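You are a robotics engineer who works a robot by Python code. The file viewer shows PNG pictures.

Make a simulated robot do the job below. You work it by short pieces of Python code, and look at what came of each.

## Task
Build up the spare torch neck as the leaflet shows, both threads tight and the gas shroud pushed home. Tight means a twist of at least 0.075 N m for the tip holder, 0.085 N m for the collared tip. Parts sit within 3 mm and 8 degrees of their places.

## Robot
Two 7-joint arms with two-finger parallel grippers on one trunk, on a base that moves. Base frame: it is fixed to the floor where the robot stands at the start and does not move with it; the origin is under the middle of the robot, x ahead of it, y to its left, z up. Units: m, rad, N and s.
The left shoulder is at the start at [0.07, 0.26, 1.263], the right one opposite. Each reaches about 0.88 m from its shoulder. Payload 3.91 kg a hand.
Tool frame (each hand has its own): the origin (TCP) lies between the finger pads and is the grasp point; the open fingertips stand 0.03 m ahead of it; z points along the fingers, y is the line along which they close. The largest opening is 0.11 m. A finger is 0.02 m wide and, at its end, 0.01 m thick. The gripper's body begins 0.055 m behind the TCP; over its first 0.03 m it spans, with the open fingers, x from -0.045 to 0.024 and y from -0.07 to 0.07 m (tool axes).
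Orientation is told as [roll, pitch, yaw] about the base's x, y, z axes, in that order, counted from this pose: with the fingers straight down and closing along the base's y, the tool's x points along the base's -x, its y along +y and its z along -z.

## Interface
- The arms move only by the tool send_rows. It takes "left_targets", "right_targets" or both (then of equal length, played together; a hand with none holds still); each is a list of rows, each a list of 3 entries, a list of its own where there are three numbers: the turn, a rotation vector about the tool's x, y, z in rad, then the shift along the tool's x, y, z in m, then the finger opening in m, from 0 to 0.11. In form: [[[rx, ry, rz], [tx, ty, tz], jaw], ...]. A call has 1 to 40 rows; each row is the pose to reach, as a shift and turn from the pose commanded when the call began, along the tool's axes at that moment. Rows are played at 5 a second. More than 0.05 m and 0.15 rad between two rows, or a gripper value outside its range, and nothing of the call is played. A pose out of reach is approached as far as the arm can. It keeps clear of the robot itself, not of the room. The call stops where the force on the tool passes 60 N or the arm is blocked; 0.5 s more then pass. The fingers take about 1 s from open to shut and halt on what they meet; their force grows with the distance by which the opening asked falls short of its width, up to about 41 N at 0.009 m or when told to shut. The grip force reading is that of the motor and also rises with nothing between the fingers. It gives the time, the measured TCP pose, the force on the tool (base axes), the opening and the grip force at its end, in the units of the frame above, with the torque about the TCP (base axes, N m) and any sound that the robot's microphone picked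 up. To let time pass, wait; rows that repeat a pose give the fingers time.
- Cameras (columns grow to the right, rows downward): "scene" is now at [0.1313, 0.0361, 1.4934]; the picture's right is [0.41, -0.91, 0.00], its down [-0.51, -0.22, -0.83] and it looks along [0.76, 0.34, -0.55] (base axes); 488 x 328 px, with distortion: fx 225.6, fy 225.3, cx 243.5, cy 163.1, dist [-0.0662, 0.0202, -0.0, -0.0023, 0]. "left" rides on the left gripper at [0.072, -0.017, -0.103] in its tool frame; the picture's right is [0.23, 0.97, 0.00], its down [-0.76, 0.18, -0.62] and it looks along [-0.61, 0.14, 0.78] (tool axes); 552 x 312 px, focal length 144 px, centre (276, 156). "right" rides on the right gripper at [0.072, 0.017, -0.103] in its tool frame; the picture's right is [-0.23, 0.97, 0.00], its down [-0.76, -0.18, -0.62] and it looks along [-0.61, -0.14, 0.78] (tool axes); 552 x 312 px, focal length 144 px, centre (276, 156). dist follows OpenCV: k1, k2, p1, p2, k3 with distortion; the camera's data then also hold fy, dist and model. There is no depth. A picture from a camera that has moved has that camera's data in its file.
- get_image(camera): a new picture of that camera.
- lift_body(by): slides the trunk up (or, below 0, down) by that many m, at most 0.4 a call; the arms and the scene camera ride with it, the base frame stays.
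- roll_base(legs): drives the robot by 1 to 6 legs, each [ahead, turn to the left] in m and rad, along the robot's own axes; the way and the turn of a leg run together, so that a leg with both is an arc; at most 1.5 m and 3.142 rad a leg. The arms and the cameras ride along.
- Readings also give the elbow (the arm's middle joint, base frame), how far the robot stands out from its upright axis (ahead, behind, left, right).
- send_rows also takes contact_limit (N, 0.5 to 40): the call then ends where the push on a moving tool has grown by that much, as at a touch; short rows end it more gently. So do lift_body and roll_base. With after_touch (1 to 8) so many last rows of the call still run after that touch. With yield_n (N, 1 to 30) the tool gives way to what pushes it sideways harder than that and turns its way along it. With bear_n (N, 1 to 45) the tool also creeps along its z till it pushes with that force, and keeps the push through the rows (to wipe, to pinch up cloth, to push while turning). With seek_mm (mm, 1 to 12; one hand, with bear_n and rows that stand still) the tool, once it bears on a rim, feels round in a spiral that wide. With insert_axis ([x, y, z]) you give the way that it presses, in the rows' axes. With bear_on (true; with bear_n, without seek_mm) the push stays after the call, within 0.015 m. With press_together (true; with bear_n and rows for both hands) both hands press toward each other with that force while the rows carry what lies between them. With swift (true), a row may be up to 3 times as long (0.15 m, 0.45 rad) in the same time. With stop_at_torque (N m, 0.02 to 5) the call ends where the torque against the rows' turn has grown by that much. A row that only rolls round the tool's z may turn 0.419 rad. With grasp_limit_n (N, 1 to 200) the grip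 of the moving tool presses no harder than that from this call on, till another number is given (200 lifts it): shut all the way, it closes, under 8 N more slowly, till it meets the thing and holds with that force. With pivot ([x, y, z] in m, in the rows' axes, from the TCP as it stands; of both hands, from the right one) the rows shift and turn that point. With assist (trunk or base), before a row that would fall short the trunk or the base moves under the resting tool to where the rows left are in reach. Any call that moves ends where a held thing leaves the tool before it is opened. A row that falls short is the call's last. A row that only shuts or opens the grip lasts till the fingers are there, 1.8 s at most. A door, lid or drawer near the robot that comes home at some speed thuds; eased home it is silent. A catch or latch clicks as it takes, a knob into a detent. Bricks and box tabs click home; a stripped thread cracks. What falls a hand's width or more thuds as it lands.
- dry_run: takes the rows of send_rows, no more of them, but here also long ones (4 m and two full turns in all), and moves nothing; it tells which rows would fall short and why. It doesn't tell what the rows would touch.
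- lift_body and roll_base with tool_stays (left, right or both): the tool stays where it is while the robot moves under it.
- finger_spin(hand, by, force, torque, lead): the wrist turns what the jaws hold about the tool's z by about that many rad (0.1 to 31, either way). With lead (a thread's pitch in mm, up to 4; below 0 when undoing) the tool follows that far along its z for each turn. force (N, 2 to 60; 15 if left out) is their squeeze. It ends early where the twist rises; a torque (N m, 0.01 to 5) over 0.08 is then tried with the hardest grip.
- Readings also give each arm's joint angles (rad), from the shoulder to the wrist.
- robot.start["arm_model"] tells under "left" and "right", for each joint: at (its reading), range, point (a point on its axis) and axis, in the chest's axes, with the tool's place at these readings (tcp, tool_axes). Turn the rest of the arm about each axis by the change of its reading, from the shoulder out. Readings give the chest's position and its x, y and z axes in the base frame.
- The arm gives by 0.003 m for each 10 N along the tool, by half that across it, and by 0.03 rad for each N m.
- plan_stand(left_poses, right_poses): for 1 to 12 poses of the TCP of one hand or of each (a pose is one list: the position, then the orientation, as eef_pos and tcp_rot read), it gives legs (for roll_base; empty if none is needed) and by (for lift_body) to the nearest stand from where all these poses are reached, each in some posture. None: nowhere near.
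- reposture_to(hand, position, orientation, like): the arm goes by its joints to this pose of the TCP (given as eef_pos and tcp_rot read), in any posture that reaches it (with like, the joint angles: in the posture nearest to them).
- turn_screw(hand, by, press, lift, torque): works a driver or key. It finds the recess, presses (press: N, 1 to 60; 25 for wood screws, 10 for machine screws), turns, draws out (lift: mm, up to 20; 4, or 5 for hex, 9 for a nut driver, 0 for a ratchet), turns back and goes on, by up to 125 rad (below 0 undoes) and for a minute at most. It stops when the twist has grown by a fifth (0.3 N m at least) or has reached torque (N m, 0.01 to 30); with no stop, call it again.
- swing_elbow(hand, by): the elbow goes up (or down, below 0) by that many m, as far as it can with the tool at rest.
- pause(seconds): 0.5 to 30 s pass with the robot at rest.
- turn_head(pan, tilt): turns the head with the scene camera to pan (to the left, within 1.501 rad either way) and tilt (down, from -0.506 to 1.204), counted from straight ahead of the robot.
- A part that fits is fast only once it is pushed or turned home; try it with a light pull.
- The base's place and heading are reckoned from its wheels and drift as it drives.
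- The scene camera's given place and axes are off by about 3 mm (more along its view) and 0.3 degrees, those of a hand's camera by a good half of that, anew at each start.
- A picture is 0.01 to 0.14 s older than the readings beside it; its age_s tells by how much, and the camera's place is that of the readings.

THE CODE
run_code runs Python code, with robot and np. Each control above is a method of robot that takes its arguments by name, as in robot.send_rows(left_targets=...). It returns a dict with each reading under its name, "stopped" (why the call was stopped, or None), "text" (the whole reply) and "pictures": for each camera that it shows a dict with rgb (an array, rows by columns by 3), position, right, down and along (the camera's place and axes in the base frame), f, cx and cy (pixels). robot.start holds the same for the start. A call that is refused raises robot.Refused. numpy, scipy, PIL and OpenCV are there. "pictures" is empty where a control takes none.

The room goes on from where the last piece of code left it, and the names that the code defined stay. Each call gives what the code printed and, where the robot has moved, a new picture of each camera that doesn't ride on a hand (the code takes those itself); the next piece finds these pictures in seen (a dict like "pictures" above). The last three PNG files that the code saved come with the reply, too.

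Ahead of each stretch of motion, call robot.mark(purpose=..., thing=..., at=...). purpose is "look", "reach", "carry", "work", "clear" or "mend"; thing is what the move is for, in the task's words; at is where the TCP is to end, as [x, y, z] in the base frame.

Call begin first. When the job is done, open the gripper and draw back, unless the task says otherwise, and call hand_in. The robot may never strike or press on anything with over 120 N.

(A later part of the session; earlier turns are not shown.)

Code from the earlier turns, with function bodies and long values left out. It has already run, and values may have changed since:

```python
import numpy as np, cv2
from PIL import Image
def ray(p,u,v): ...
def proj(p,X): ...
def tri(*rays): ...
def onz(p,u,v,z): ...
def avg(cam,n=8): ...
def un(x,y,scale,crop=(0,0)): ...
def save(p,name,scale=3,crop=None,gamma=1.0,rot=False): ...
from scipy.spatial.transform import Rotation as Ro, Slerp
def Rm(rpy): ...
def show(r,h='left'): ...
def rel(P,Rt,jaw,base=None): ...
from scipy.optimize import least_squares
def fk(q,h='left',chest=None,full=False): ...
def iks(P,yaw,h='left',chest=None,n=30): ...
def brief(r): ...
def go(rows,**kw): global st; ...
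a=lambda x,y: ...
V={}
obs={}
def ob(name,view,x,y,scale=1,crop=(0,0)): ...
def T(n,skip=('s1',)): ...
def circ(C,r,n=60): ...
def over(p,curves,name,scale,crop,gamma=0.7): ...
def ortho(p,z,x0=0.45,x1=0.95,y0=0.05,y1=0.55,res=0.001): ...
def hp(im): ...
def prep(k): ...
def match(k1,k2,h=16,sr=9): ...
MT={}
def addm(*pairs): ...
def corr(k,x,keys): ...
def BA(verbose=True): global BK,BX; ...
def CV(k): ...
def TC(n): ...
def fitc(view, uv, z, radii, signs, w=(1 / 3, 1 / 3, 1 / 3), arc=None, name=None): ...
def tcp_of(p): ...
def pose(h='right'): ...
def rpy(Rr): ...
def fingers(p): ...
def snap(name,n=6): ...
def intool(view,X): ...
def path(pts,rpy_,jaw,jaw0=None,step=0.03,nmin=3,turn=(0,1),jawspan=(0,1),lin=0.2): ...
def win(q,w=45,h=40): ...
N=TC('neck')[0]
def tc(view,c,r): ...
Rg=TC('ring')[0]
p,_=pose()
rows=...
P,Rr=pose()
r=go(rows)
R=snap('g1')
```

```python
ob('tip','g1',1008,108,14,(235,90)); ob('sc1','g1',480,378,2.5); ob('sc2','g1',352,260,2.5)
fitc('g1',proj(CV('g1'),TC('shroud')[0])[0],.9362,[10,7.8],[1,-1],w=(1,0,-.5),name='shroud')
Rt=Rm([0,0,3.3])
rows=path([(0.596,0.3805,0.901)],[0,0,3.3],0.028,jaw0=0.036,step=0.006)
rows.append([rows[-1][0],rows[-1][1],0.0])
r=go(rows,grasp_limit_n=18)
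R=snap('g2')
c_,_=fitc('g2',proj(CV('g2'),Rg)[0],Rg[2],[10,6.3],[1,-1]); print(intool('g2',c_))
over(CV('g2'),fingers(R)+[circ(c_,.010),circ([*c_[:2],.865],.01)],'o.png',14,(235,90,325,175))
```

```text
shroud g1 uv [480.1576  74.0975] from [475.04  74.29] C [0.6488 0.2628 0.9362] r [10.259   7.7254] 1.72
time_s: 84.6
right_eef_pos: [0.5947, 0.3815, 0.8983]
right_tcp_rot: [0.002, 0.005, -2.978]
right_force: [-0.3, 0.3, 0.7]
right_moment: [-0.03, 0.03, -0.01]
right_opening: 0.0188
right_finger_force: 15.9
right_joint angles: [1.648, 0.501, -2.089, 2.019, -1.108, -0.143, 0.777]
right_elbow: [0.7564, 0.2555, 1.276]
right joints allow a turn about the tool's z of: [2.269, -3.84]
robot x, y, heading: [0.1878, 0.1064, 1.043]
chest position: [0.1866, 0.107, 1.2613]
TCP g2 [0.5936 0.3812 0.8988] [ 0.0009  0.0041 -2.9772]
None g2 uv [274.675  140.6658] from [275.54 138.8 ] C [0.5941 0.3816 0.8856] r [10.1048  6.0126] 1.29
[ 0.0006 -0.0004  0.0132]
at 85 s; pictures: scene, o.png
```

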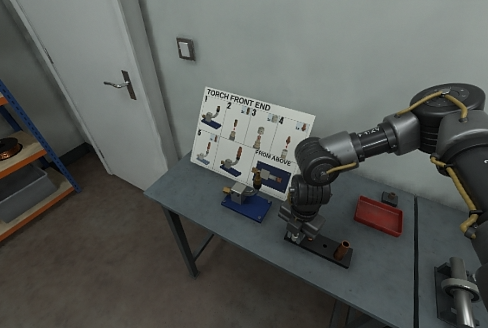

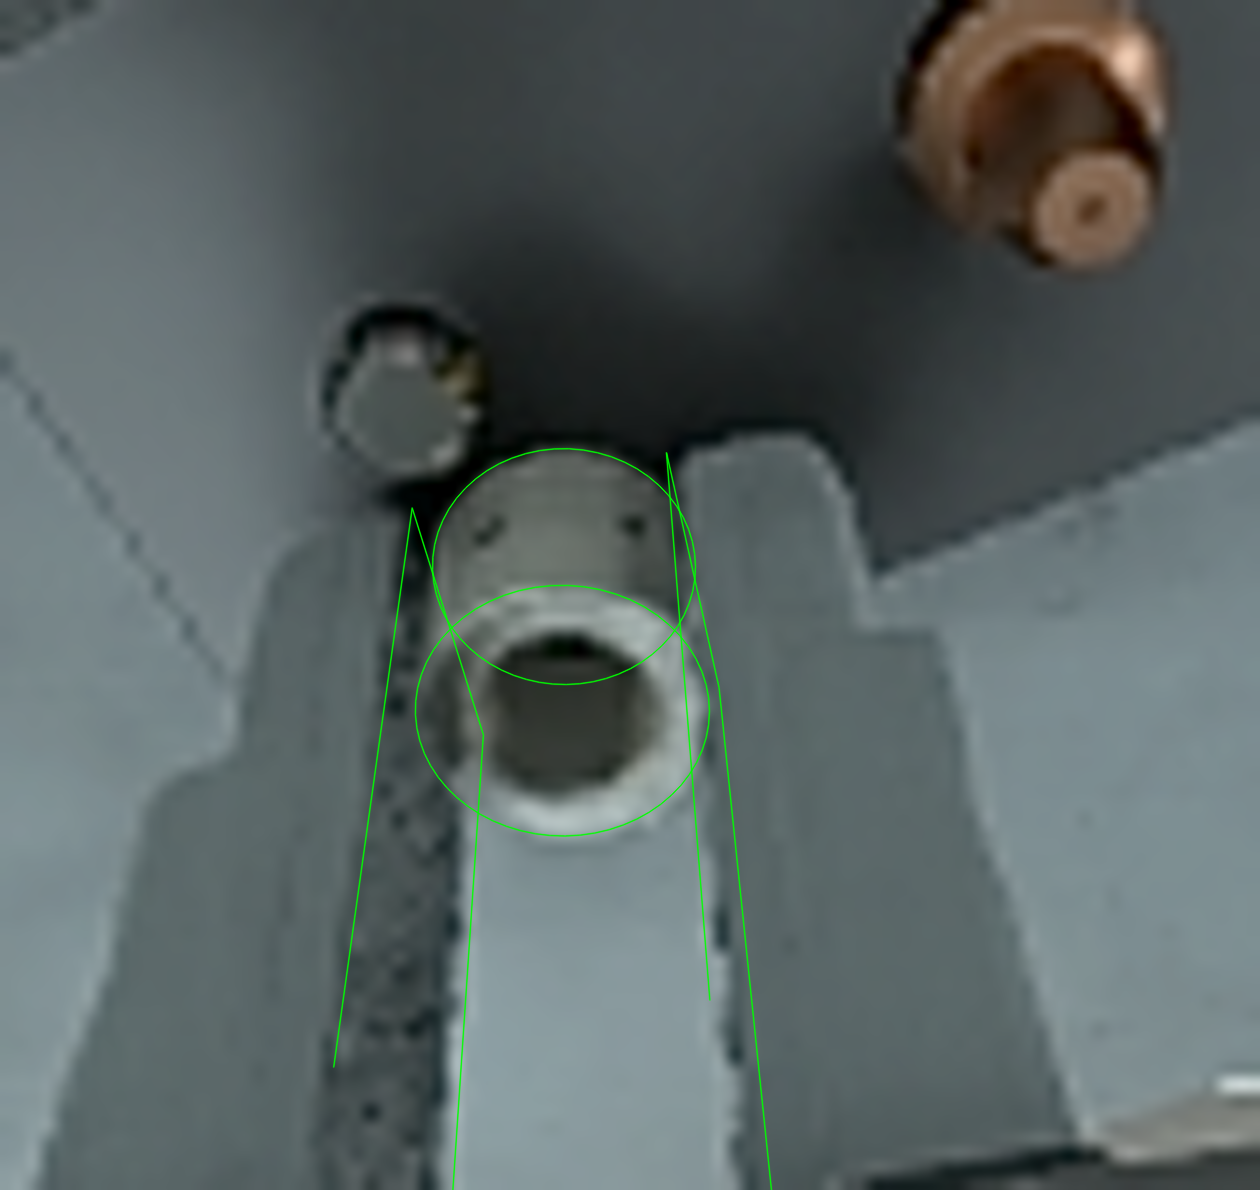

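```python
import inspect
SIG=np.array([.0007]*3+[.0012]*3)
def BA(verbose=True):
    global BX,BK
    keys=sorted({k for kk in MT for k in kk}|{v for n in obs for v in obs[n]})
    rays={n:{v:ray(V[v],*q)[1] for v,q in obs[n].items()} for n in obs if len(obs[n])>1}
    def f(x):
        cs={k:corr(k,x,keys) for k in keys};res=[x[1:4]/.0012,x[4:7]/.002,x[7:10]/.003,x[10:13]/.005,(x[13:].reshape(-1,6)/SIG).ravel()]
        for (k1,k2),(d1,d2) in MT.items():
            Ps=[];sg=0
            for k,d in((k1,d1),(k2,d2)):
                o,Q=cs[k];d=d@Q.T;t=((.85+x[0]-o[2])/d[:,2]);Ps.append(o+d*t[:,None]);sg=sg+(0.25*t/V[k]['f'])**2
            res.append(((Ps[0]-Ps[1])[:,:2]/np.sqrt(sg)[:,None]).ravel())
        for n in rays:
            o=np.array([cs[v][0] for v in rays[n]]);d=np.array([cs[v][1]@d for v,d in rays[n].items()]);ff=np.array([V[v]['f'] for v in rays[n]])
            M=np.eye(3)-d[:,:,None]*d[:,None,:];w=np.ones(len(o))
            for it in range(2):
                Mw=M*w[:,None,None]**2;X=np.linalg.solve(Mw.sum(0),np.einsum('nij,nj->i',Mw,o));w=ff/np.linalg.norm(X-o,axis=1)
            res.append((np.cross(X-o,d)*w[:,None]/(0.6 if n[0]=='k' else 0.3)).ravel())
        return np.concatenate(res)
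    s=least_squares(f,np.zeros(13+6*len(keys)),x_scale=1e-3,loss='soft_l1',f_scale=2,max_nfev=12);BX,BK=s.x,keys
    sd=np.sqrt(np.diag(np.linalg.inv(s.jac.T@s.jac)))
    print('rms',np.sqrt(np.mean(s.fun**2)),'table',.85+s.x[0],sd[0]);print('hand',s.x[1:7],sd[1:7])
    if verbose:
        for i,k in enumerate(keys): print(k,s.x[13+6*i:19+6*i])
    for n in rays:
        if n[0]!='k': print(n,*[np.round(z,4) for z in TC(n)])
def tcpc(view):
    p=dict(V[view]);d=BX[13+6*BK.index(view):][:6] if view in BK else np.zeros(6);Q=Ro.from_rotvec(d[3:]).as_matrix()
    p['position']=p['position']+d[:3]
    for a_ in('right','down','along'):p[a_]=Q@p[a_]
    return tcp_of(p)
def intool(view,X):
    P,Rr=tcpc(view); return Rr.T@(np.array(X)-P)
def tc(view,c,r):
    P,Rr=tcpc(view); return P+circ(c,r)@Rr.T
ob('tip','g2',1092,208,14,(235,90))
addm(('g1','g2'),('g1','n1'),('g2','n1'),('g1','n2'),('g2','n2'),('g1','r1'),('g2','r1'),('g1','h1'),('n6','n2'),('n6','r1'),('n3','n2'),('n4','n2'),('n5','n1'),('n5','r1'),('n5','n2'));BA()
Rg=TC('ring')[0];N=TC('neck')[0]
c_,_=fitc('g2',(274.7,140.7),Rg[2],[10,6.3],[1,-1]); ringT=intool('g2',c_); print(ringT,intool('g2',Rg))
for k in ['n3','n4','n5','n6']: print(k,intool(k,N))
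print(onz(CV('n6'),*obs['htop']['n6'],N[2]+.021))
p,_=pose()
robot.mark(purpose='carry',thing='white gas diffuser ring',at=[N[0],N[1],1.034])
r=go(path([(*p[:2],1.0),(*p[:2],1.10),(N[0],N[1]-0.02,1.115),(*N[:2],1.088)],[0,0,3.3],0.0))
R=snap('g3')
over(CV('g3'),[circ(N,.010),circ(N+[0,0,.021],.006),tc('g3',ringT,.01)],'o.png',14,(235,90,325,165))
```

```text
('g1', 'g2') 41 [-1.5825  0.2873] [0.776  1.8435]
('g1', 'n1') 29 [ 0.4388 -0.246 ] [1.6038 2.6841]
('g2', 'n1') 20 [ 2.2936 -0.0154] [1.4573 1.6769]
('g1', 'n2') 27 [-0.923  -0.1459] [1.0304 2.262 ]
('g2', 'n2') 25 [ 1.2522 -0.522 ] [1.085  0.9323]
('g1', 'r1') 36 [ 1.98   -3.7825] [1.2241 3.0792]
('g2', 'r1') 27 [ 3.4573 -3.9158] [1.1808 2.7945]
('g1', 'h1') 7 [1.6312 0.3435] [1.7613 2.3115]
('n6', 'n2') 44 [-0.5942  1.7958] [0.6778 0.9739]
('n6', 'r1') 109 [ 2.0393 -2.9017] [0.9603 1.2956]
('n3', 'n2') 89 [-1.0682 -0.2888] [0.3546 0.9967]
('n4', 'n2') 86 [-0.1165  0.3301] [0.5082 1.1972]
('n5', 'n1') 43 [-1.4949  2.2588] [0.9845 1.5464]
('n5', 'r1') 177 [-0.8064 -0.894 ] [0.5592 0.8512]
('n5', 'n2') 55 [-2.8313  2.9822] [0.7231 0.712 ]
rms 1.0529651008160945 table 0.8502587872972446 0.0012710917015655368
hand [ 0.001  -0.0002 -0.0006 -0.0003  0.0001  0.0014] [0.0003 0.0008 0.0009 0.0007 0.001  0.0012]
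g1 [-0.0007  0.0006 -0.0015  0.0006  0.0007  0.0026]
g2 [ 0.001  -0.0003 -0.0007  0.0003  0.0001  0.0016]
h1 [ 0.0003 -0.0003  0.0007  0.      0.0004 -0.0011]
h2 [-0.     -0.0002  0.0001 -0.0001 -0.0003  0.0005]
h3 [ 0.0003  0.0002  0.     -0.0001 -0.     -0.0011]
h4 [-0.     -0.0001  0.0004  0.0001  0.0004 -0.0012]
n1 [-0.      0.0001  0.0001 -0.0006  0.0008 -0.0007]
n2 [-0.0002  0.0002 -0.0002 -0.0007 -0.0021  0.0007]
n3 [-0.0004 -0.0002 -0.0009 -0.0003  0.0009 -0.0001]
n4 [ 0.0006 -0.0002  0.0002  0.0002  0.0003 -0.0013]
n5 [-0.0005  0.0002  0.0002 -0.      0.0003  0.001 ]
n6 [-0.0001 -0.0004  0.0011  0.0015  0.     -0.0001]
r1 [-0.0004  0.0003  0.0004  0.0006 -0.0007 -0.0005]
s1 [ 0.0002  0.0001 -0.0001 -0.0001 -0.0003 -0.    ]
holder [0.6458 0.3076 0.888 ] [0.0008 0.0005 0.0001 0.     0.0001]
ring [0.5961 0.3805 0.8861] [0.0002 0.0002 0.0001 0.0001 0.0002 0.0001 0.0001]
tip [0.6288 0.3495 0.8904] [0.001  0.0011 0.0005 0.0012 0.001  0.0003 0.0004]
shroud [0.6487 0.2656 0.9366] [0.0001 0.0002 0.     0.     0.    ]
neck [0.5828 0.5418 0.9991] [0.0014 0.0006 0.0004 0.0003]
sc1 [0.5611 0.4997 0.8657] [0.0004 0.0008 0.0001 0.0003]
sc2 [0.6284 0.5265 0.8667] [0.0006 0.0008 0.0008 0.0002]
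None g2 uv [274.6742 140.6656] from [274.7 140.7] C [0.5958 0.381  0.8861] r [10.01    5.9527] 1.29
[0.0013 0.     0.012 ] [0.0015 0.0005 0.012 ]
n3 [-0.0015 -0.0006  0.0473]
n4 [-0.0009 -0.0001  0.0415]
n5 [0.0002 0.0007 0.0413]
n6 [-0.0005 -0.0011  0.0349]
[0.5828 0.5408 1.0201]
time_s: 87.3
right_eef_pos: [0.5856, 0.5427, 1.0871]
right_tcp_rot: [0.003, 0.002, -2.986]
right_force: [0.5, 0.9, -0.1]
right_moment: [0.0, 0.03, 0.0]
right_opening: 0.0187
right_finger_force: 15.6
right_joint angles: [1.998, 0.185, -2.049, 1.477, -1.222, 0.454, 0.586]
right_elbow: [0.6588, 0.3174, 1.4059]
right joints allow a turn about the tool's z of: [2.443, -3.84]
robot x, y, heading: [0.1878, 0.1064, 1.043]
chest position: [0.1868, 0.107, 1.2615]
TCP g3 [0.5847 0.5424 1.0891] [ 0.0033  0.0011 -2.9853]
at 87 s; pictures: scene, o.png
```

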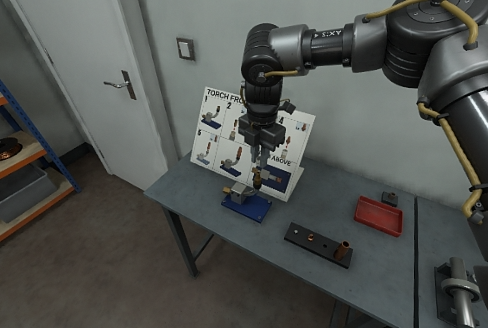

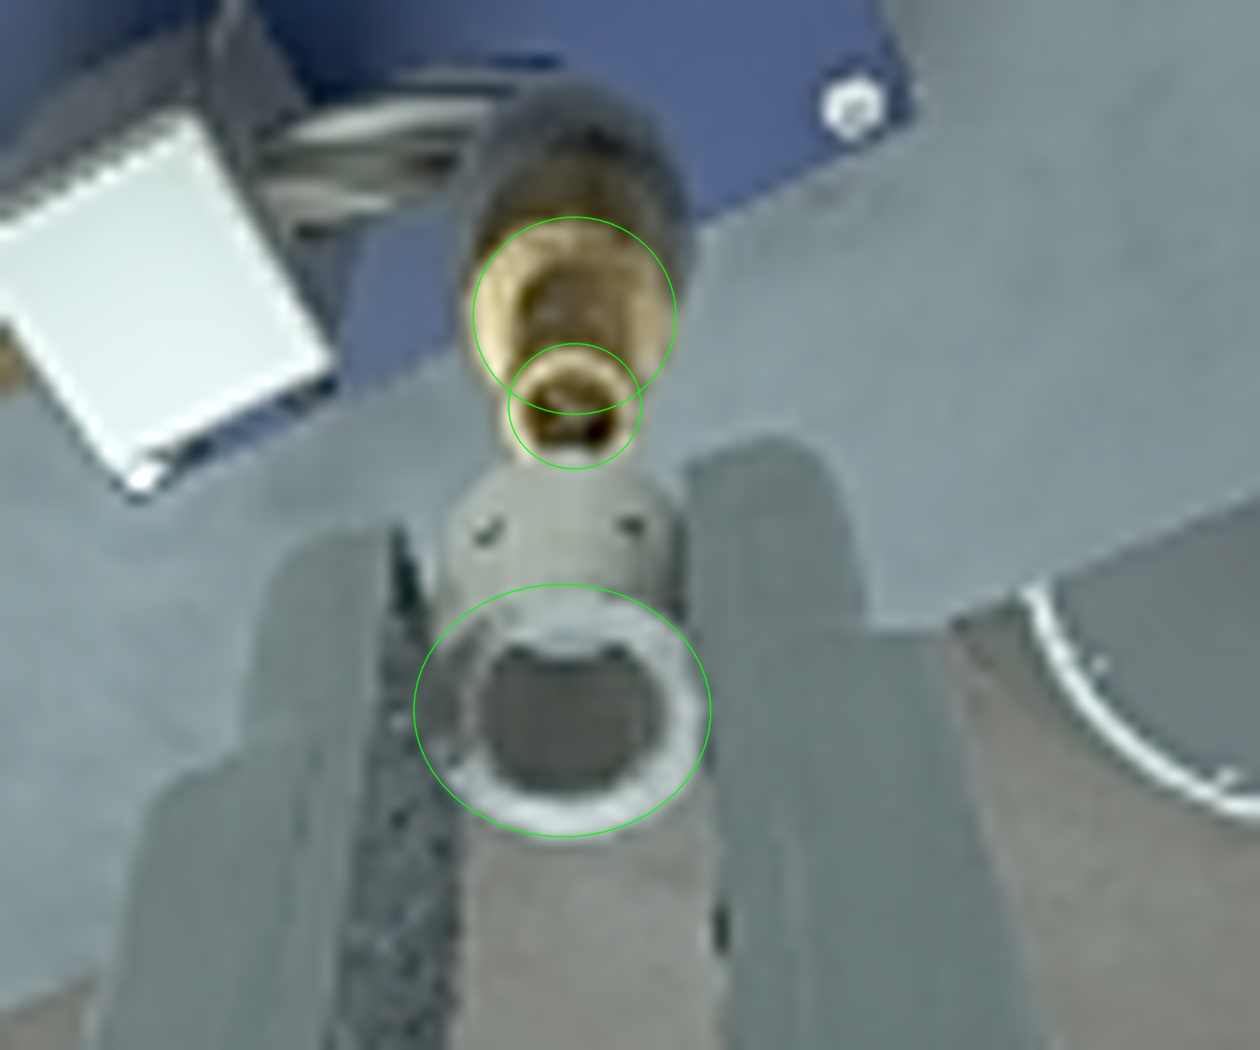

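```python
c=(235,90)
fitc('g3',un(573,411,14,c),N[2]+.021,[4.2],[-1],w=(1,0,0),name='htop')
ob('sc1','g3',854,106,14,c)
addm(('g3','n2'),('g3','n3'),('g3','n4'),('g3','n1'));BA(False)
N=TC('neck')[0];Ht=onz(CV('g3'),*obs['htop']['g3'],N[2]+.021);print(Ht,intool('g3',Ht),tcpc('g3')[0])
P,Rr=tcpc('g3');c_,_=fitc('g3',(275,140.7),P[2]-ringT[2],[10,6.3],[1,-1]); print(intool('g3',c_),ringT)
```

```text
htop g3 uv [275.2668 119.0014] from [275.46 118.89] C [0.5824 0.5422 1.0201] r [3.9677] 0.98
('g3', 'n2') 87 [-0.2495 -0.1837] [0.4848 1.1871]
('g3', 'n3') 81 [ 0.8778 -0.2642] [0.4817 0.6529]
('g3', 'n4') 83 [-0.1137 -0.7822] [0.6275 1.591 ]
('g3', 'n1') 62 [ 0.9423 -0.2925] [1.2976 1.8276]
rms 1.038113011633346 table 0.850238958495139 0.0012721758036871918
hand [ 0.0009 -0.0002 -0.0006 -0.0004  0.0001  0.0016] [0.0003 0.0008 0.0009 0.0007 0.001  0.0012]
holder [0.6458 0.3076 0.888 ] [0.0008 0.0005 0.0001 0.     0.0001]
ring [0.5961 0.3805 0.886 ] [0.0002 0.0002 0.0001 0.0001 0.0002 0.0001 0.0001]
tip [0.6289 0.3495 0.8904] [0.001  0.0011 0.0005 0.0012 0.001  0.0003 0.0004]
shroud [0.6488 0.2655 0.9366] [0.0001 0.0002 0.0001 0.     0.0001]
neck [0.5829 0.5419 0.9991] [0.0015 0.0006 0.0004 0.0003]
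sc1 [0.5613 0.4996 0.866 ] [0.0005 0.0008 0.0002 0.0003 0.0003]
sc2 [0.6284 0.5266 0.8667] [0.0006 0.0008 0.0009 0.0002]
htop [0.5841 0.5419 1.0228] [0.0001 0.0001]
[0.5828 0.542  1.0201] [-0.0018 -0.0003  0.0674] [0.5844 0.5422 1.0875]
None g3 uv [275.2344 141.0917] from [275.  140.7] C [0.5852 0.5418 1.0755] r [9.3958 6.4879] 1.23
[0.0007 0.0004 0.012 ] [0.0013 0.     0.012 ]
at 87 s; pictures: none, as the robot has not moved
```

```python
N=np.array([0.5834,0.5417,1.0003]); ringT=np.array([0.0009,0.0001,0.012])
def pose(h='right'):
    p=robot.get_image(camera='right')['pictures']['right']
    for k in list(V)[::-1]:
        if 'dist' not in V[k] and np.allclose(V[k]['position'],p['position'],atol=2e-5): return tcpc(k)
    return tcp_of(p)
def locate(name,refs):
    # refine only this view's pose against settled views, by the table's texture and named points
    global BX,BK
    Xs=[];ds=[];sg=[];p=V[name]
    for k in refs:
        m=match(name,k);ck=CV(k)
        for q in m: Xs.append(onz(ck,*q[2:4],.85+BX[0]));ds.append(ray(p,*q[:2])[1]);sg.append(0.4)
    Xs,ds,sg=map(np.array,(Xs,ds,sg))
    if name not in BK: BK=BK+[name];BX=np.r_[BX,np.zeros(6)]
    i=13+6*BK.index(name)
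    def f(d):
        x=BX.copy();x[i:i+6]=d;o,Q=corr(name,x,BK);D=Xs-o;D/=np.linalg.norm(D,axis=1)[:,None]
        return np.r_[d/SIG,(np.cross(D,ds@Q.T)*p['f']/sg[:,None]).ravel()]
    s=least_squares(f,np.zeros(6),x_scale=1e-3,loss='soft_l1',f_scale=1.5);BX[i:i+6]=s.x
    P,Rr=tcpc(name);print('located',name,len(Xs),s.x,'TCP',P,rpy(Rr))
Rt=Rm([0,0,3.3]);G=N-Rt@ringT
r=go(path([(G[0],G[1],1.07),(G[0],G[1],1.057)],[0,0,3.3],0.0,step=0.007))
R=snap('g4');locate('g4',['g3','n2','n3','n4'])
print('holder top in tool',intool('g4',N+[0,0,.021]))
over(CV('g4'),[circ(N,.010),circ(N+[0,0,.021],.006),tc('g4',ringT+[0,0,.02],.01)],'o.png',14,(235,90,325,165))
```

```text
time_s: 88.7
right_eef_pos: [0.5816, 0.5425, 1.0584]
right_tcp_rot: [-0.004, -0.003, -2.987]
right_force: [0.1, 0.2, 0.9]
right_moment: [0.02, -0.03, 0.01]
right_opening: 0.0187
right_finger_force: 15.9
right_joint angles: [1.944, 0.192, -2.049, 1.491, -1.192, 0.396, 0.606]
right_elbow: [0.6632, 0.3184, 1.3868]
right joints allow a turn about the tool's z of: [2.443, -3.84]
robot x, y, heading: [0.1878, 0.1064, 1.043]
chest position: [0.1864, 0.1072, 1.2614]
TCP g4 [0.5823 0.5435 1.0586] [-0.0045 -0.0052 -2.9876]
located g4 369 [-0.0004 -0.0011  0.     -0.0008 -0.0007  0.0015] TCP [0.582  0.5423 1.0585] [-0.0036 -0.0046 -2.9861]
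holder top in tool [0.0015 0.0009 0.0372]
at 89 s; pictures: scene, o.png
```

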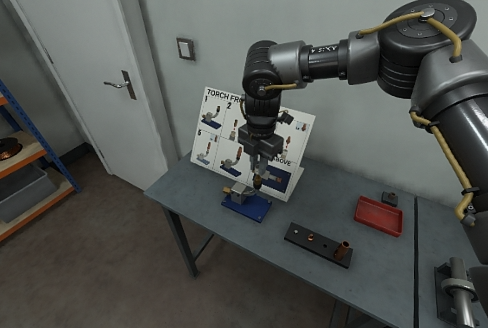

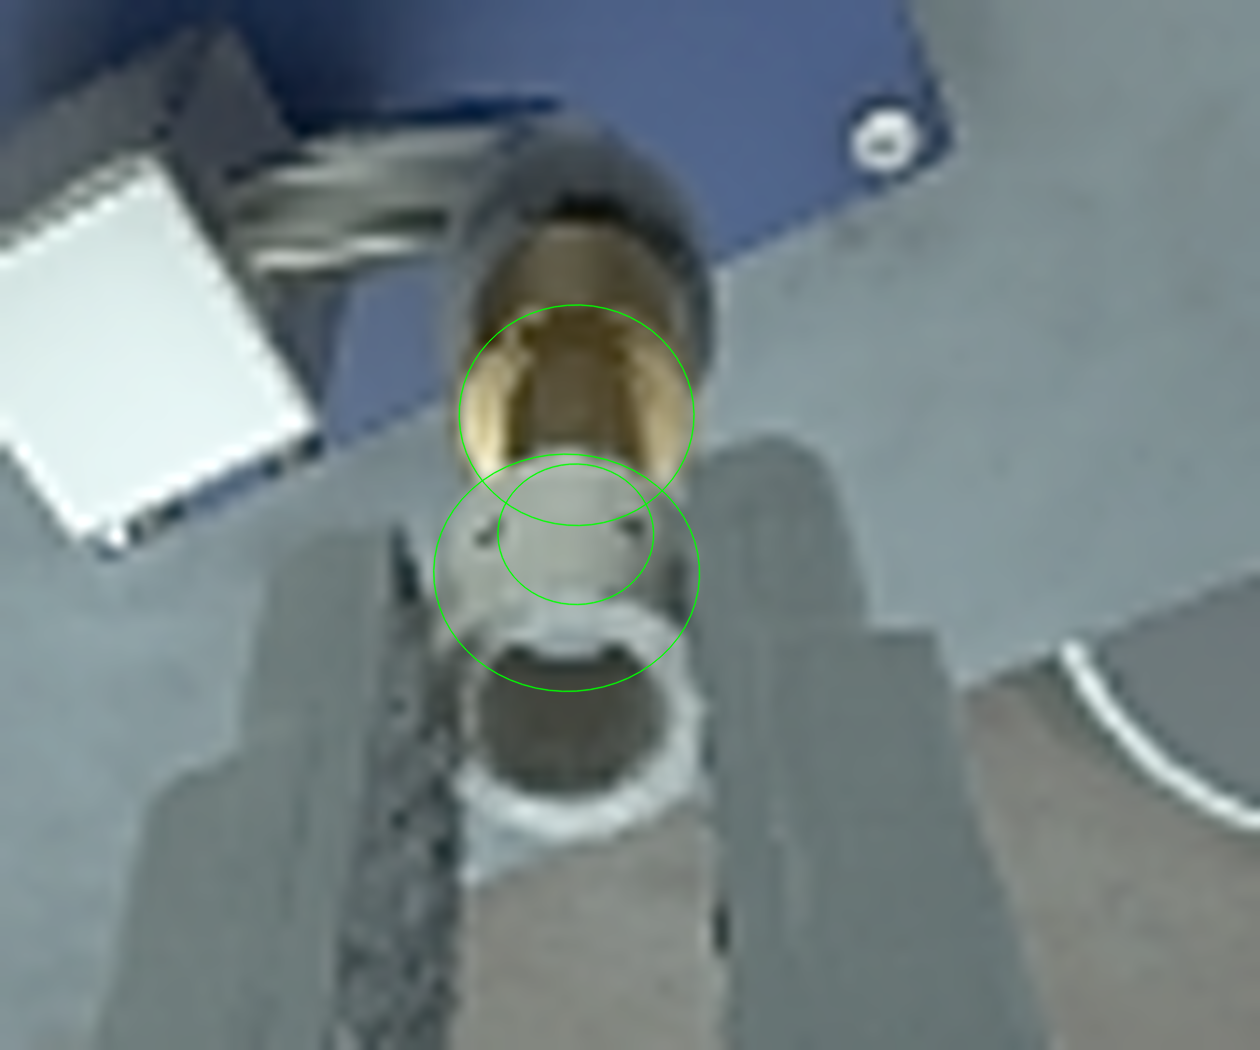

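```python
b=pose(); Gx=b[0]+0.75*(G-b[0]); Rh=Rm([-0.001,-0.0015,3.298])
rows=[rel((Gx[0],Gx[1],z),Rh,0.0,b) for z in [1.057,1.0555,1.054,1.0525,1.051,1.049,1.046,1.042,1.038,1.0355,1.034,1.0325,1.031,1.0295]]
r=go(rows,contact_limit=4)
R=snap('g5');locate('g5',['g4','n3','n4'])
print('holder top in tool',intool('g5',N+[0,0,.021]))
over(CV('g5'),[circ(N,.010),circ(N+[0,0,.021],.006)],'o.png',14,(235,90,325,165))
```

```text
time_s: 92.2
right_eef_pos: [0.5829, 0.5408, 1.0322]
right_tcp_rot: [0.003, 0.004, -2.977]
right_force: [-0.6, 1.3, 1.0]
right_moment: [0.0, 0.03, 0.0]
right_opening: 0.0187
right_finger_force: 15.5
right_joint angles: [1.897, 0.187, -2.061, 1.485, -1.175, 0.354, 0.6]
right_elbow: [0.6664, 0.3279, 1.3709]
right joints allow a turn about the tool's z of: [2.443, -3.84]
robot x, y, heading: [0.1878, 0.1064, 1.043]
chest position: [0.1865, 0.107, 1.2614]
stopped in row 14 (right hand): the force on the tool changed by as much as was asked; the commanded pose now lies on the row's line, as far along as the tool got
TCP g5 [0.583  0.5404 1.0328] [ 0.0029  0.0019 -2.9787]
located g5 266 [-0.0003  0.0008 -0.0001  0.0009  0.0004  0.0009] TCP [0.5826 0.5413 1.0327] [ 0.0019  0.0017 -2.9778]
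holder top in tool [ 0.0008 -0.0003  0.0114]
at 92 s; pictures: scene, o.png
```

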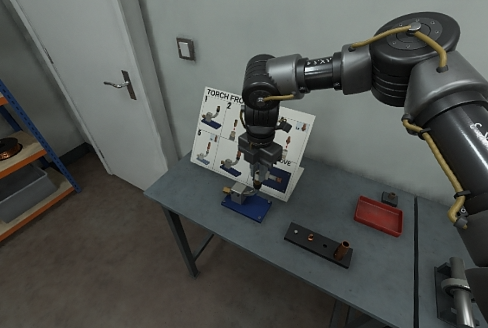

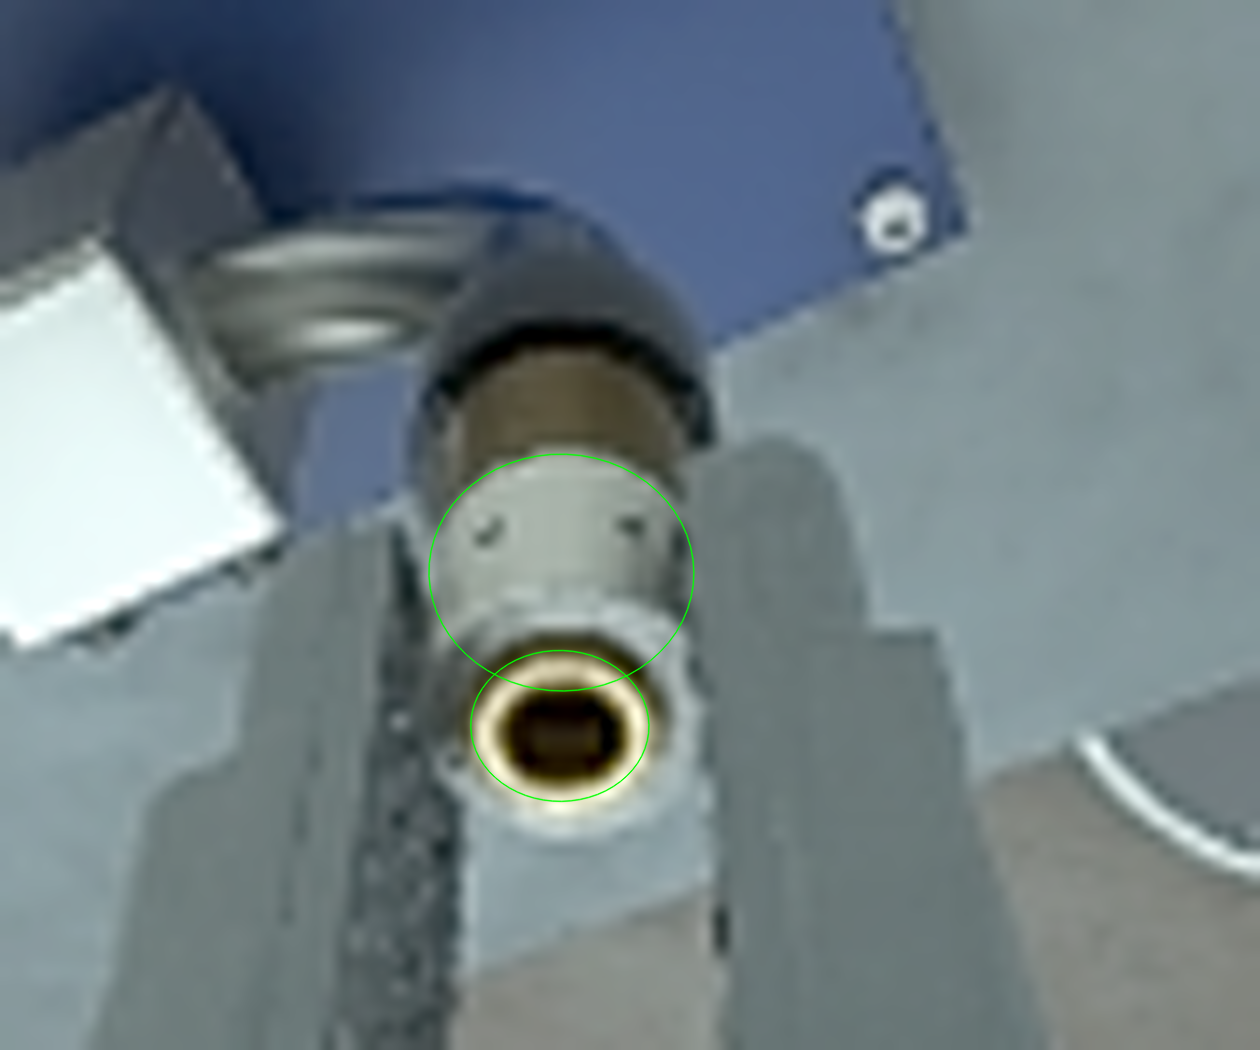

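```python
fitc('g5',un(562,733,14,(235,90)),N[2]+.0215,[6,4.1],[1,-1],w=(1,0,0),name='htop')
Tp=TC('tip')[0];print(Tp)
def tipm(C,zb): return [circ([*C[:2],zb],.0075),circ([*C[:2],zb+.008],.0075),circ([*C[:2],zb+.008],.005),circ([*C[:2],zb+.020],.005),circ([*C[:2],zb+.0245],.0035)]
for i,k in enumerate(['g2','h4','n2']):
    over(CV(k),tipm(Tp,.866),f'o{i}.png',24,win(proj(CV(k),Tp-[0,0,.012])[0],18,18))
Image.fromarray(np.hstack([np.array(Image.open(f'o{i}.png').resize((600,600))) for i in range(3)])).save('o.png')
import os
for i in range(3): os.remove(f'o{i}.png')
```

```text
htop g5 uv [274.707  142.1225] from [274.68 141.89] C [0.583  0.5415 1.0218] r [6.0232 4.1509] 1.89
[0.6289 0.3495 0.8904]
at 92 s; pictures: o.png
```

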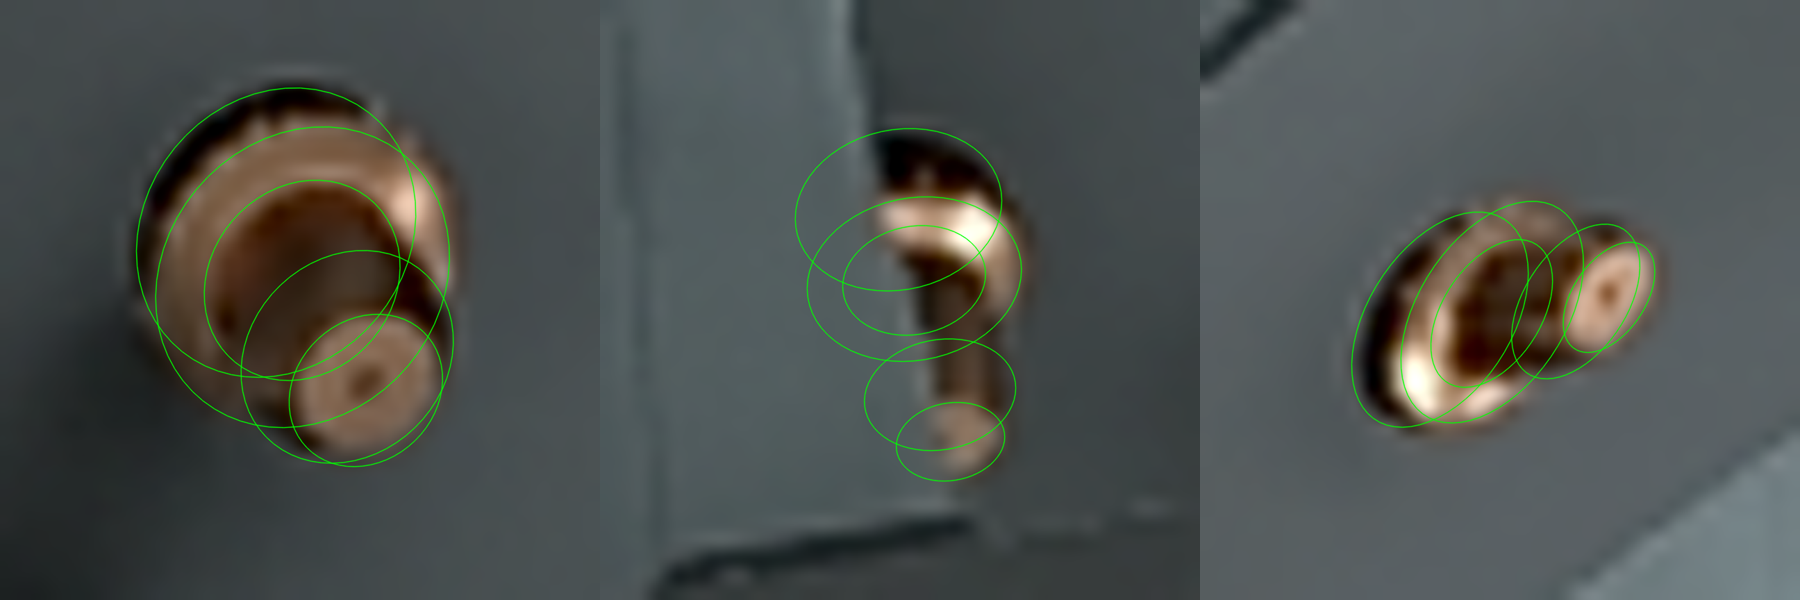

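```python
p,_=pose()
rows=path([(*p[:2],1.105),(*p[:2],1.105),(*Tp[:2],1.10),(*Tp[:2],1.0),(*Tp[:2],0.925)],[0,0,3.3],0.031)
robot.mark(purpose='clear',thing='white gas diffuser ring',at=list(p))
r=robot.send_rows(right_targets=[[[0,0,0],[0,0,0],0.031]]);st=r;print(r['right_opening'],r['stopped'])
robot.mark(purpose='reach',thing='collared tip',at=[Tp[0],Tp[1],0.906])
r=go(rows,grasp_limit_n=200)
R=snap('t1');locate('t1',['g1','g2','n1','h1','h2'])
print('tip in tool',intool('t1',Tp))
over(CV('t1'),fingers(R)+tipm(Tp,.866),'o.png',14,(235,90,325,165));save(R,'r.png',2.5)
```

```text
0.031 None
time_s: 95.6
right_eef_pos: [0.6278, 0.3489, 0.9239]
right_tcp_rot: [0.0, 0.003, -2.986]
right_force: [0.0, 0.1, 0.9]
right_moment: [0.01, -0.02, 0.02]
right_opening: 0.031
right_finger_force: 0.1
right_joint angles: [1.737, 0.632, -2.131, 2.114, -1.107, -0.113, 0.735]
right_elbow: [0.782, 0.2097, 1.3018]
right joints allow a turn about the tool's z of: [2.269, -3.665]
robot x, y, heading: [0.1878, 0.1064, 1.043]
chest position: [0.1866, 0.107, 1.261]
TCP t1 [0.6292 0.3485 0.9248] [-0.0001 -0.0008 -2.986 ]
located t1 110 [-0.0009  0.0004 -0.0005  0.0003  0.0003 -0.0006] TCP [0.6283 0.349  0.9243] [-0.0005 -0.001  -2.9866]
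tip in tool [ 0.0007 -0.0004  0.0339]
at 96 s; pictures: scene, o.png, r.png
```

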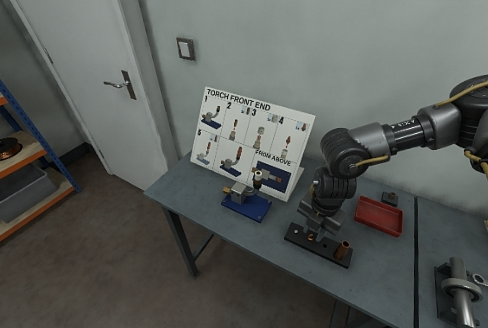

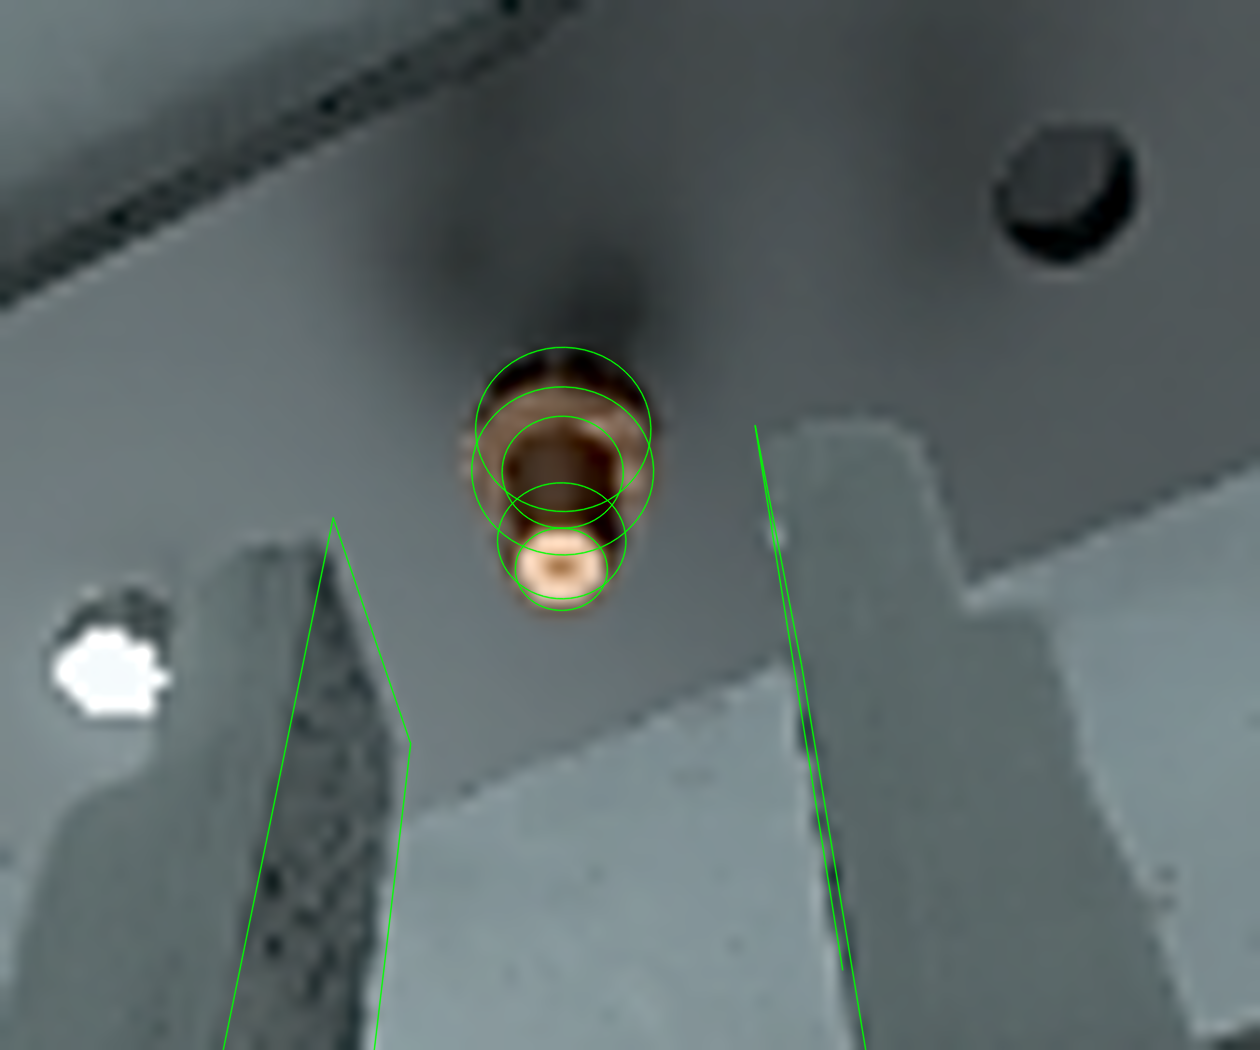

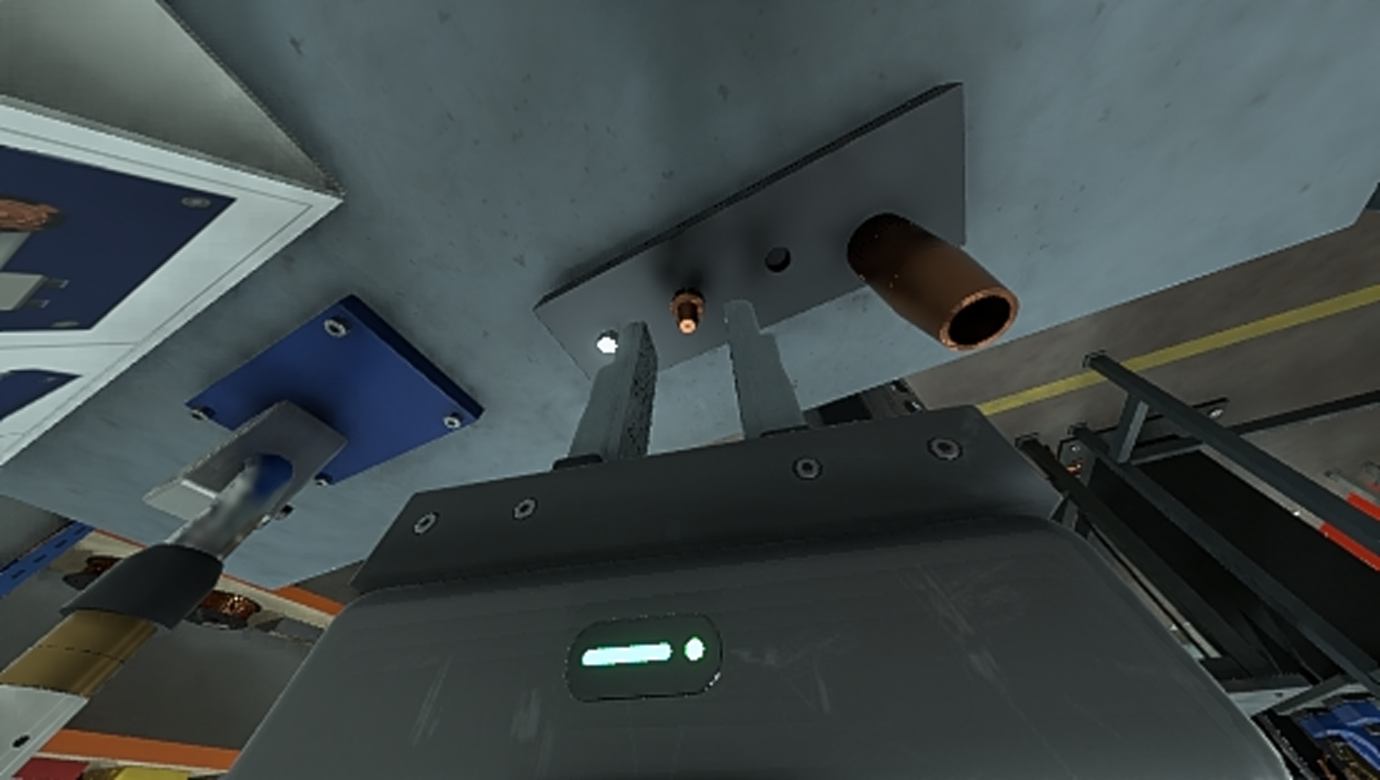

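```python
ob('tip','t1',561,567,14,(235,90))
rows=path([(0.6289,0.3495,0.9065)],[0,0,3.298],0.02,jaw0=0.031,step=0.005)
rows.append([rows[-1][0],rows[-1][1],0.0])
r=go(rows)
R=snap('t2');locate('t2',['t1','g1','g2','n1','h1','h2'])
print('tip in tool',intool('t2',Tp))
over(CV('t2'),fingers(R)+tipm(Tp,.866),'o.png',14,(235,90,325,165))
```

```text
time_s: 97.1
right_eef_pos: [0.6286, 0.3498, 0.9064]
right_tcp_rot: [0.002, 0.003, -2.986]
right_force: [-0.7, 0.3, 1.0]
right_moment: [-0.01, -0.04, -0.03]
right_opening: 0.0085
right_finger_force: 41.0
right_joint angles: [1.693, 0.627, -2.136, 2.082, -1.089, -0.145, 0.709]
right_elbow: [0.7832, 0.2116, 1.2854]
right joints allow a turn about the tool's z of: [2.269, -3.665]
robot x, y, heading: [0.1878, 0.1064, 1.043]
chest position: [0.1866, 0.107, 1.261]
TCP t2 [0.6295 0.3491 0.9074] [ 0.0033 -0.0008 -2.9868]
located t2 171 [-0.0005  0.0002 -0.0016  0.0017  0.0015 -0.0001] TCP [0.6289 0.3496 0.9059] [ 0.0013 -0.0021 -2.9869]
tip in tool [0.     0.     0.0155]
at 97 s; pictures: scene, o.png
```

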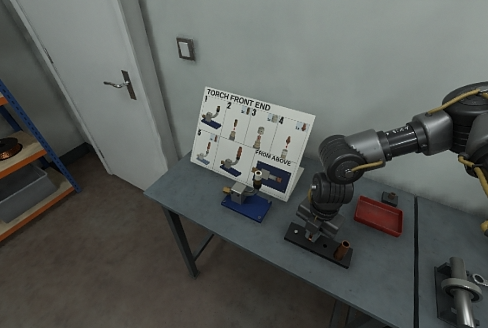

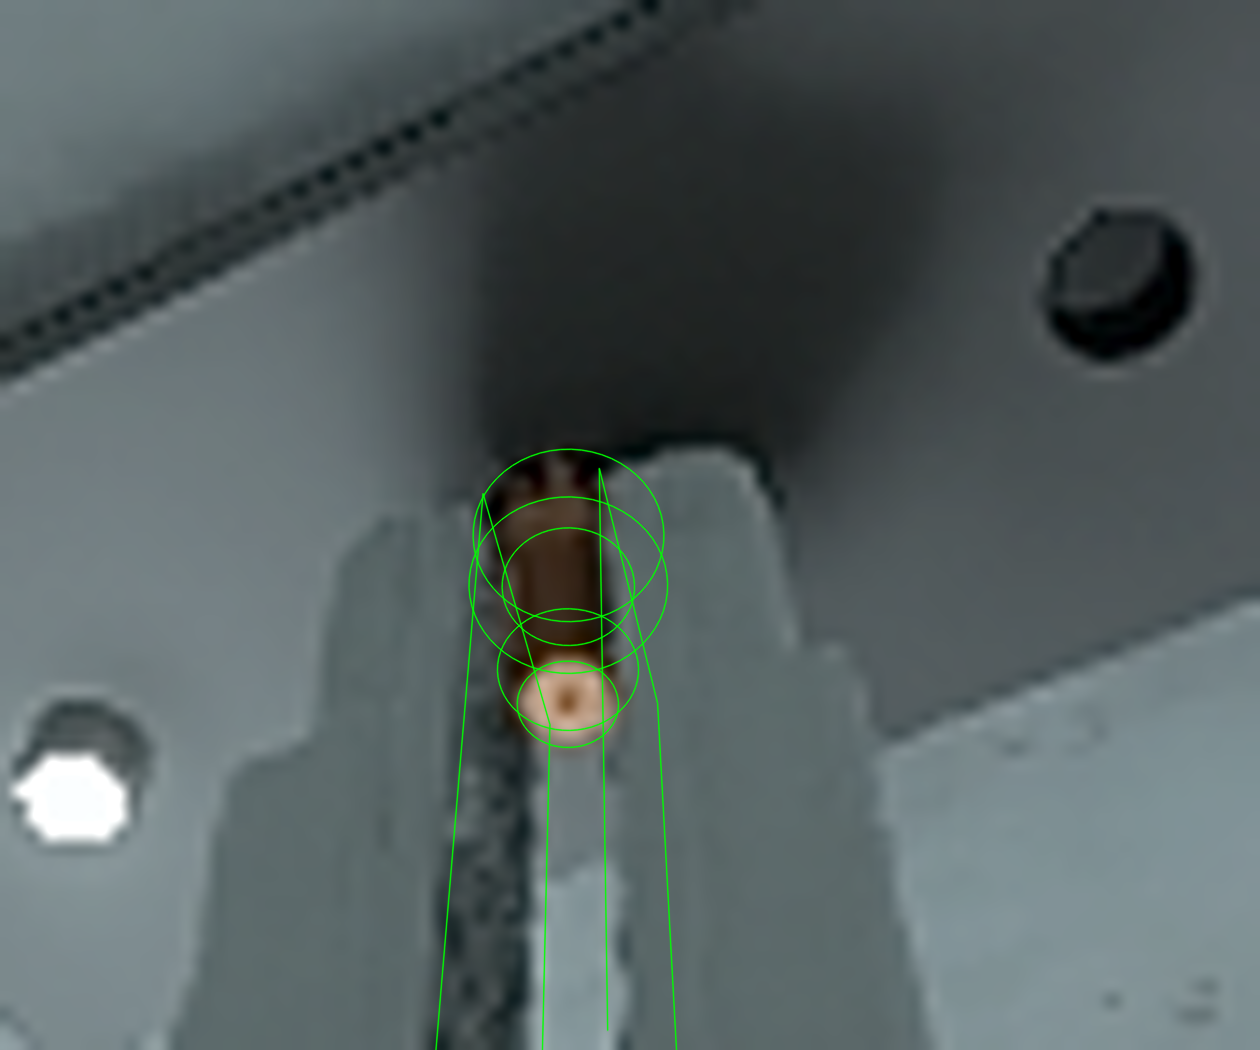

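```python
N=np.array([0.5832,0.5416,1.0003]);Ht=N+[0,0,.0215]
p,_=pose()
rows=path([(*p[:2],1.02),(*p[:2],1.11),(N[0]+.005,N[1]-0.02,1.135),(*N[:2],1.088)],[0,0,3.3],0.0)
P,Rr=pose();print(np.array([P+Rr@r_[1] for r_ in rows]))
robot.mark(purpose='carry',thing='collared tip',at=[N[0],N[1],1.067])
r=go(rows)
R=snap('t3');locate('t3',['g3','g4','n2','n3'])
print('holder top in tool',intool('t3',Ht))
over(CV('t3'),[circ(Ht,.006),circ(Ht,.004),tc('t3',[0,0,.0155],.0035),tc('t3',[0,0,.04],.0075)],'o.png',14,(235,90,325,165))
```

```text
[[0.6289 0.3496 0.9171]
 [0.6288 0.3498 0.9378]
 [0.6285 0.3512 0.9662]
 [0.6273 0.3562 0.9999]
 [0.6244 0.3685 1.0355]
 [0.619  0.3911 1.0677]
 [0.6116 0.4223 1.0911]
 [0.6035 0.4568 1.1045]
 [0.5957 0.4896 1.1088]
 [0.5891 0.517  1.1056]
 [0.5848 0.535  1.0967]
 [0.5832 0.5416 1.088 ]]
time_s: 100.1
right_eef_pos: [0.5814, 0.5417, 1.0884]
right_tcp_rot: [0.002, 0.003, -2.986]
right_force: [-0.1, -1.0, 0.2]
right_moment: [-0.02, -0.01, 0.01]
right_opening: 0.0084
right_finger_force: 41.4
right_joint angles: [2.019, 0.176, -2.084, 1.494, -1.178, 0.471, 0.613]
right_elbow: [0.6569, 0.3178, 1.4147]
right joints allow a turn about the tool's z of: [2.443, -3.84]
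robot x, y, heading: [0.1878, 0.1064, 1.043]
chest position: [0.1866, 0.107, 1.2615]
TCP t3 [0.5817 0.5407 1.0879] [ 0.0002 -0.0007 -2.9854]
located t3 403 [-0.0006  0.0012  0.0003 -0.0012 -0.0006 -0.0003] TCP [0.5812 0.5418 1.0882] [ 0.0015 -0.0003 -2.9857]
holder top in tool [0.002  0.0004 0.0664]
at 100 s; pictures: scene, o.png
```

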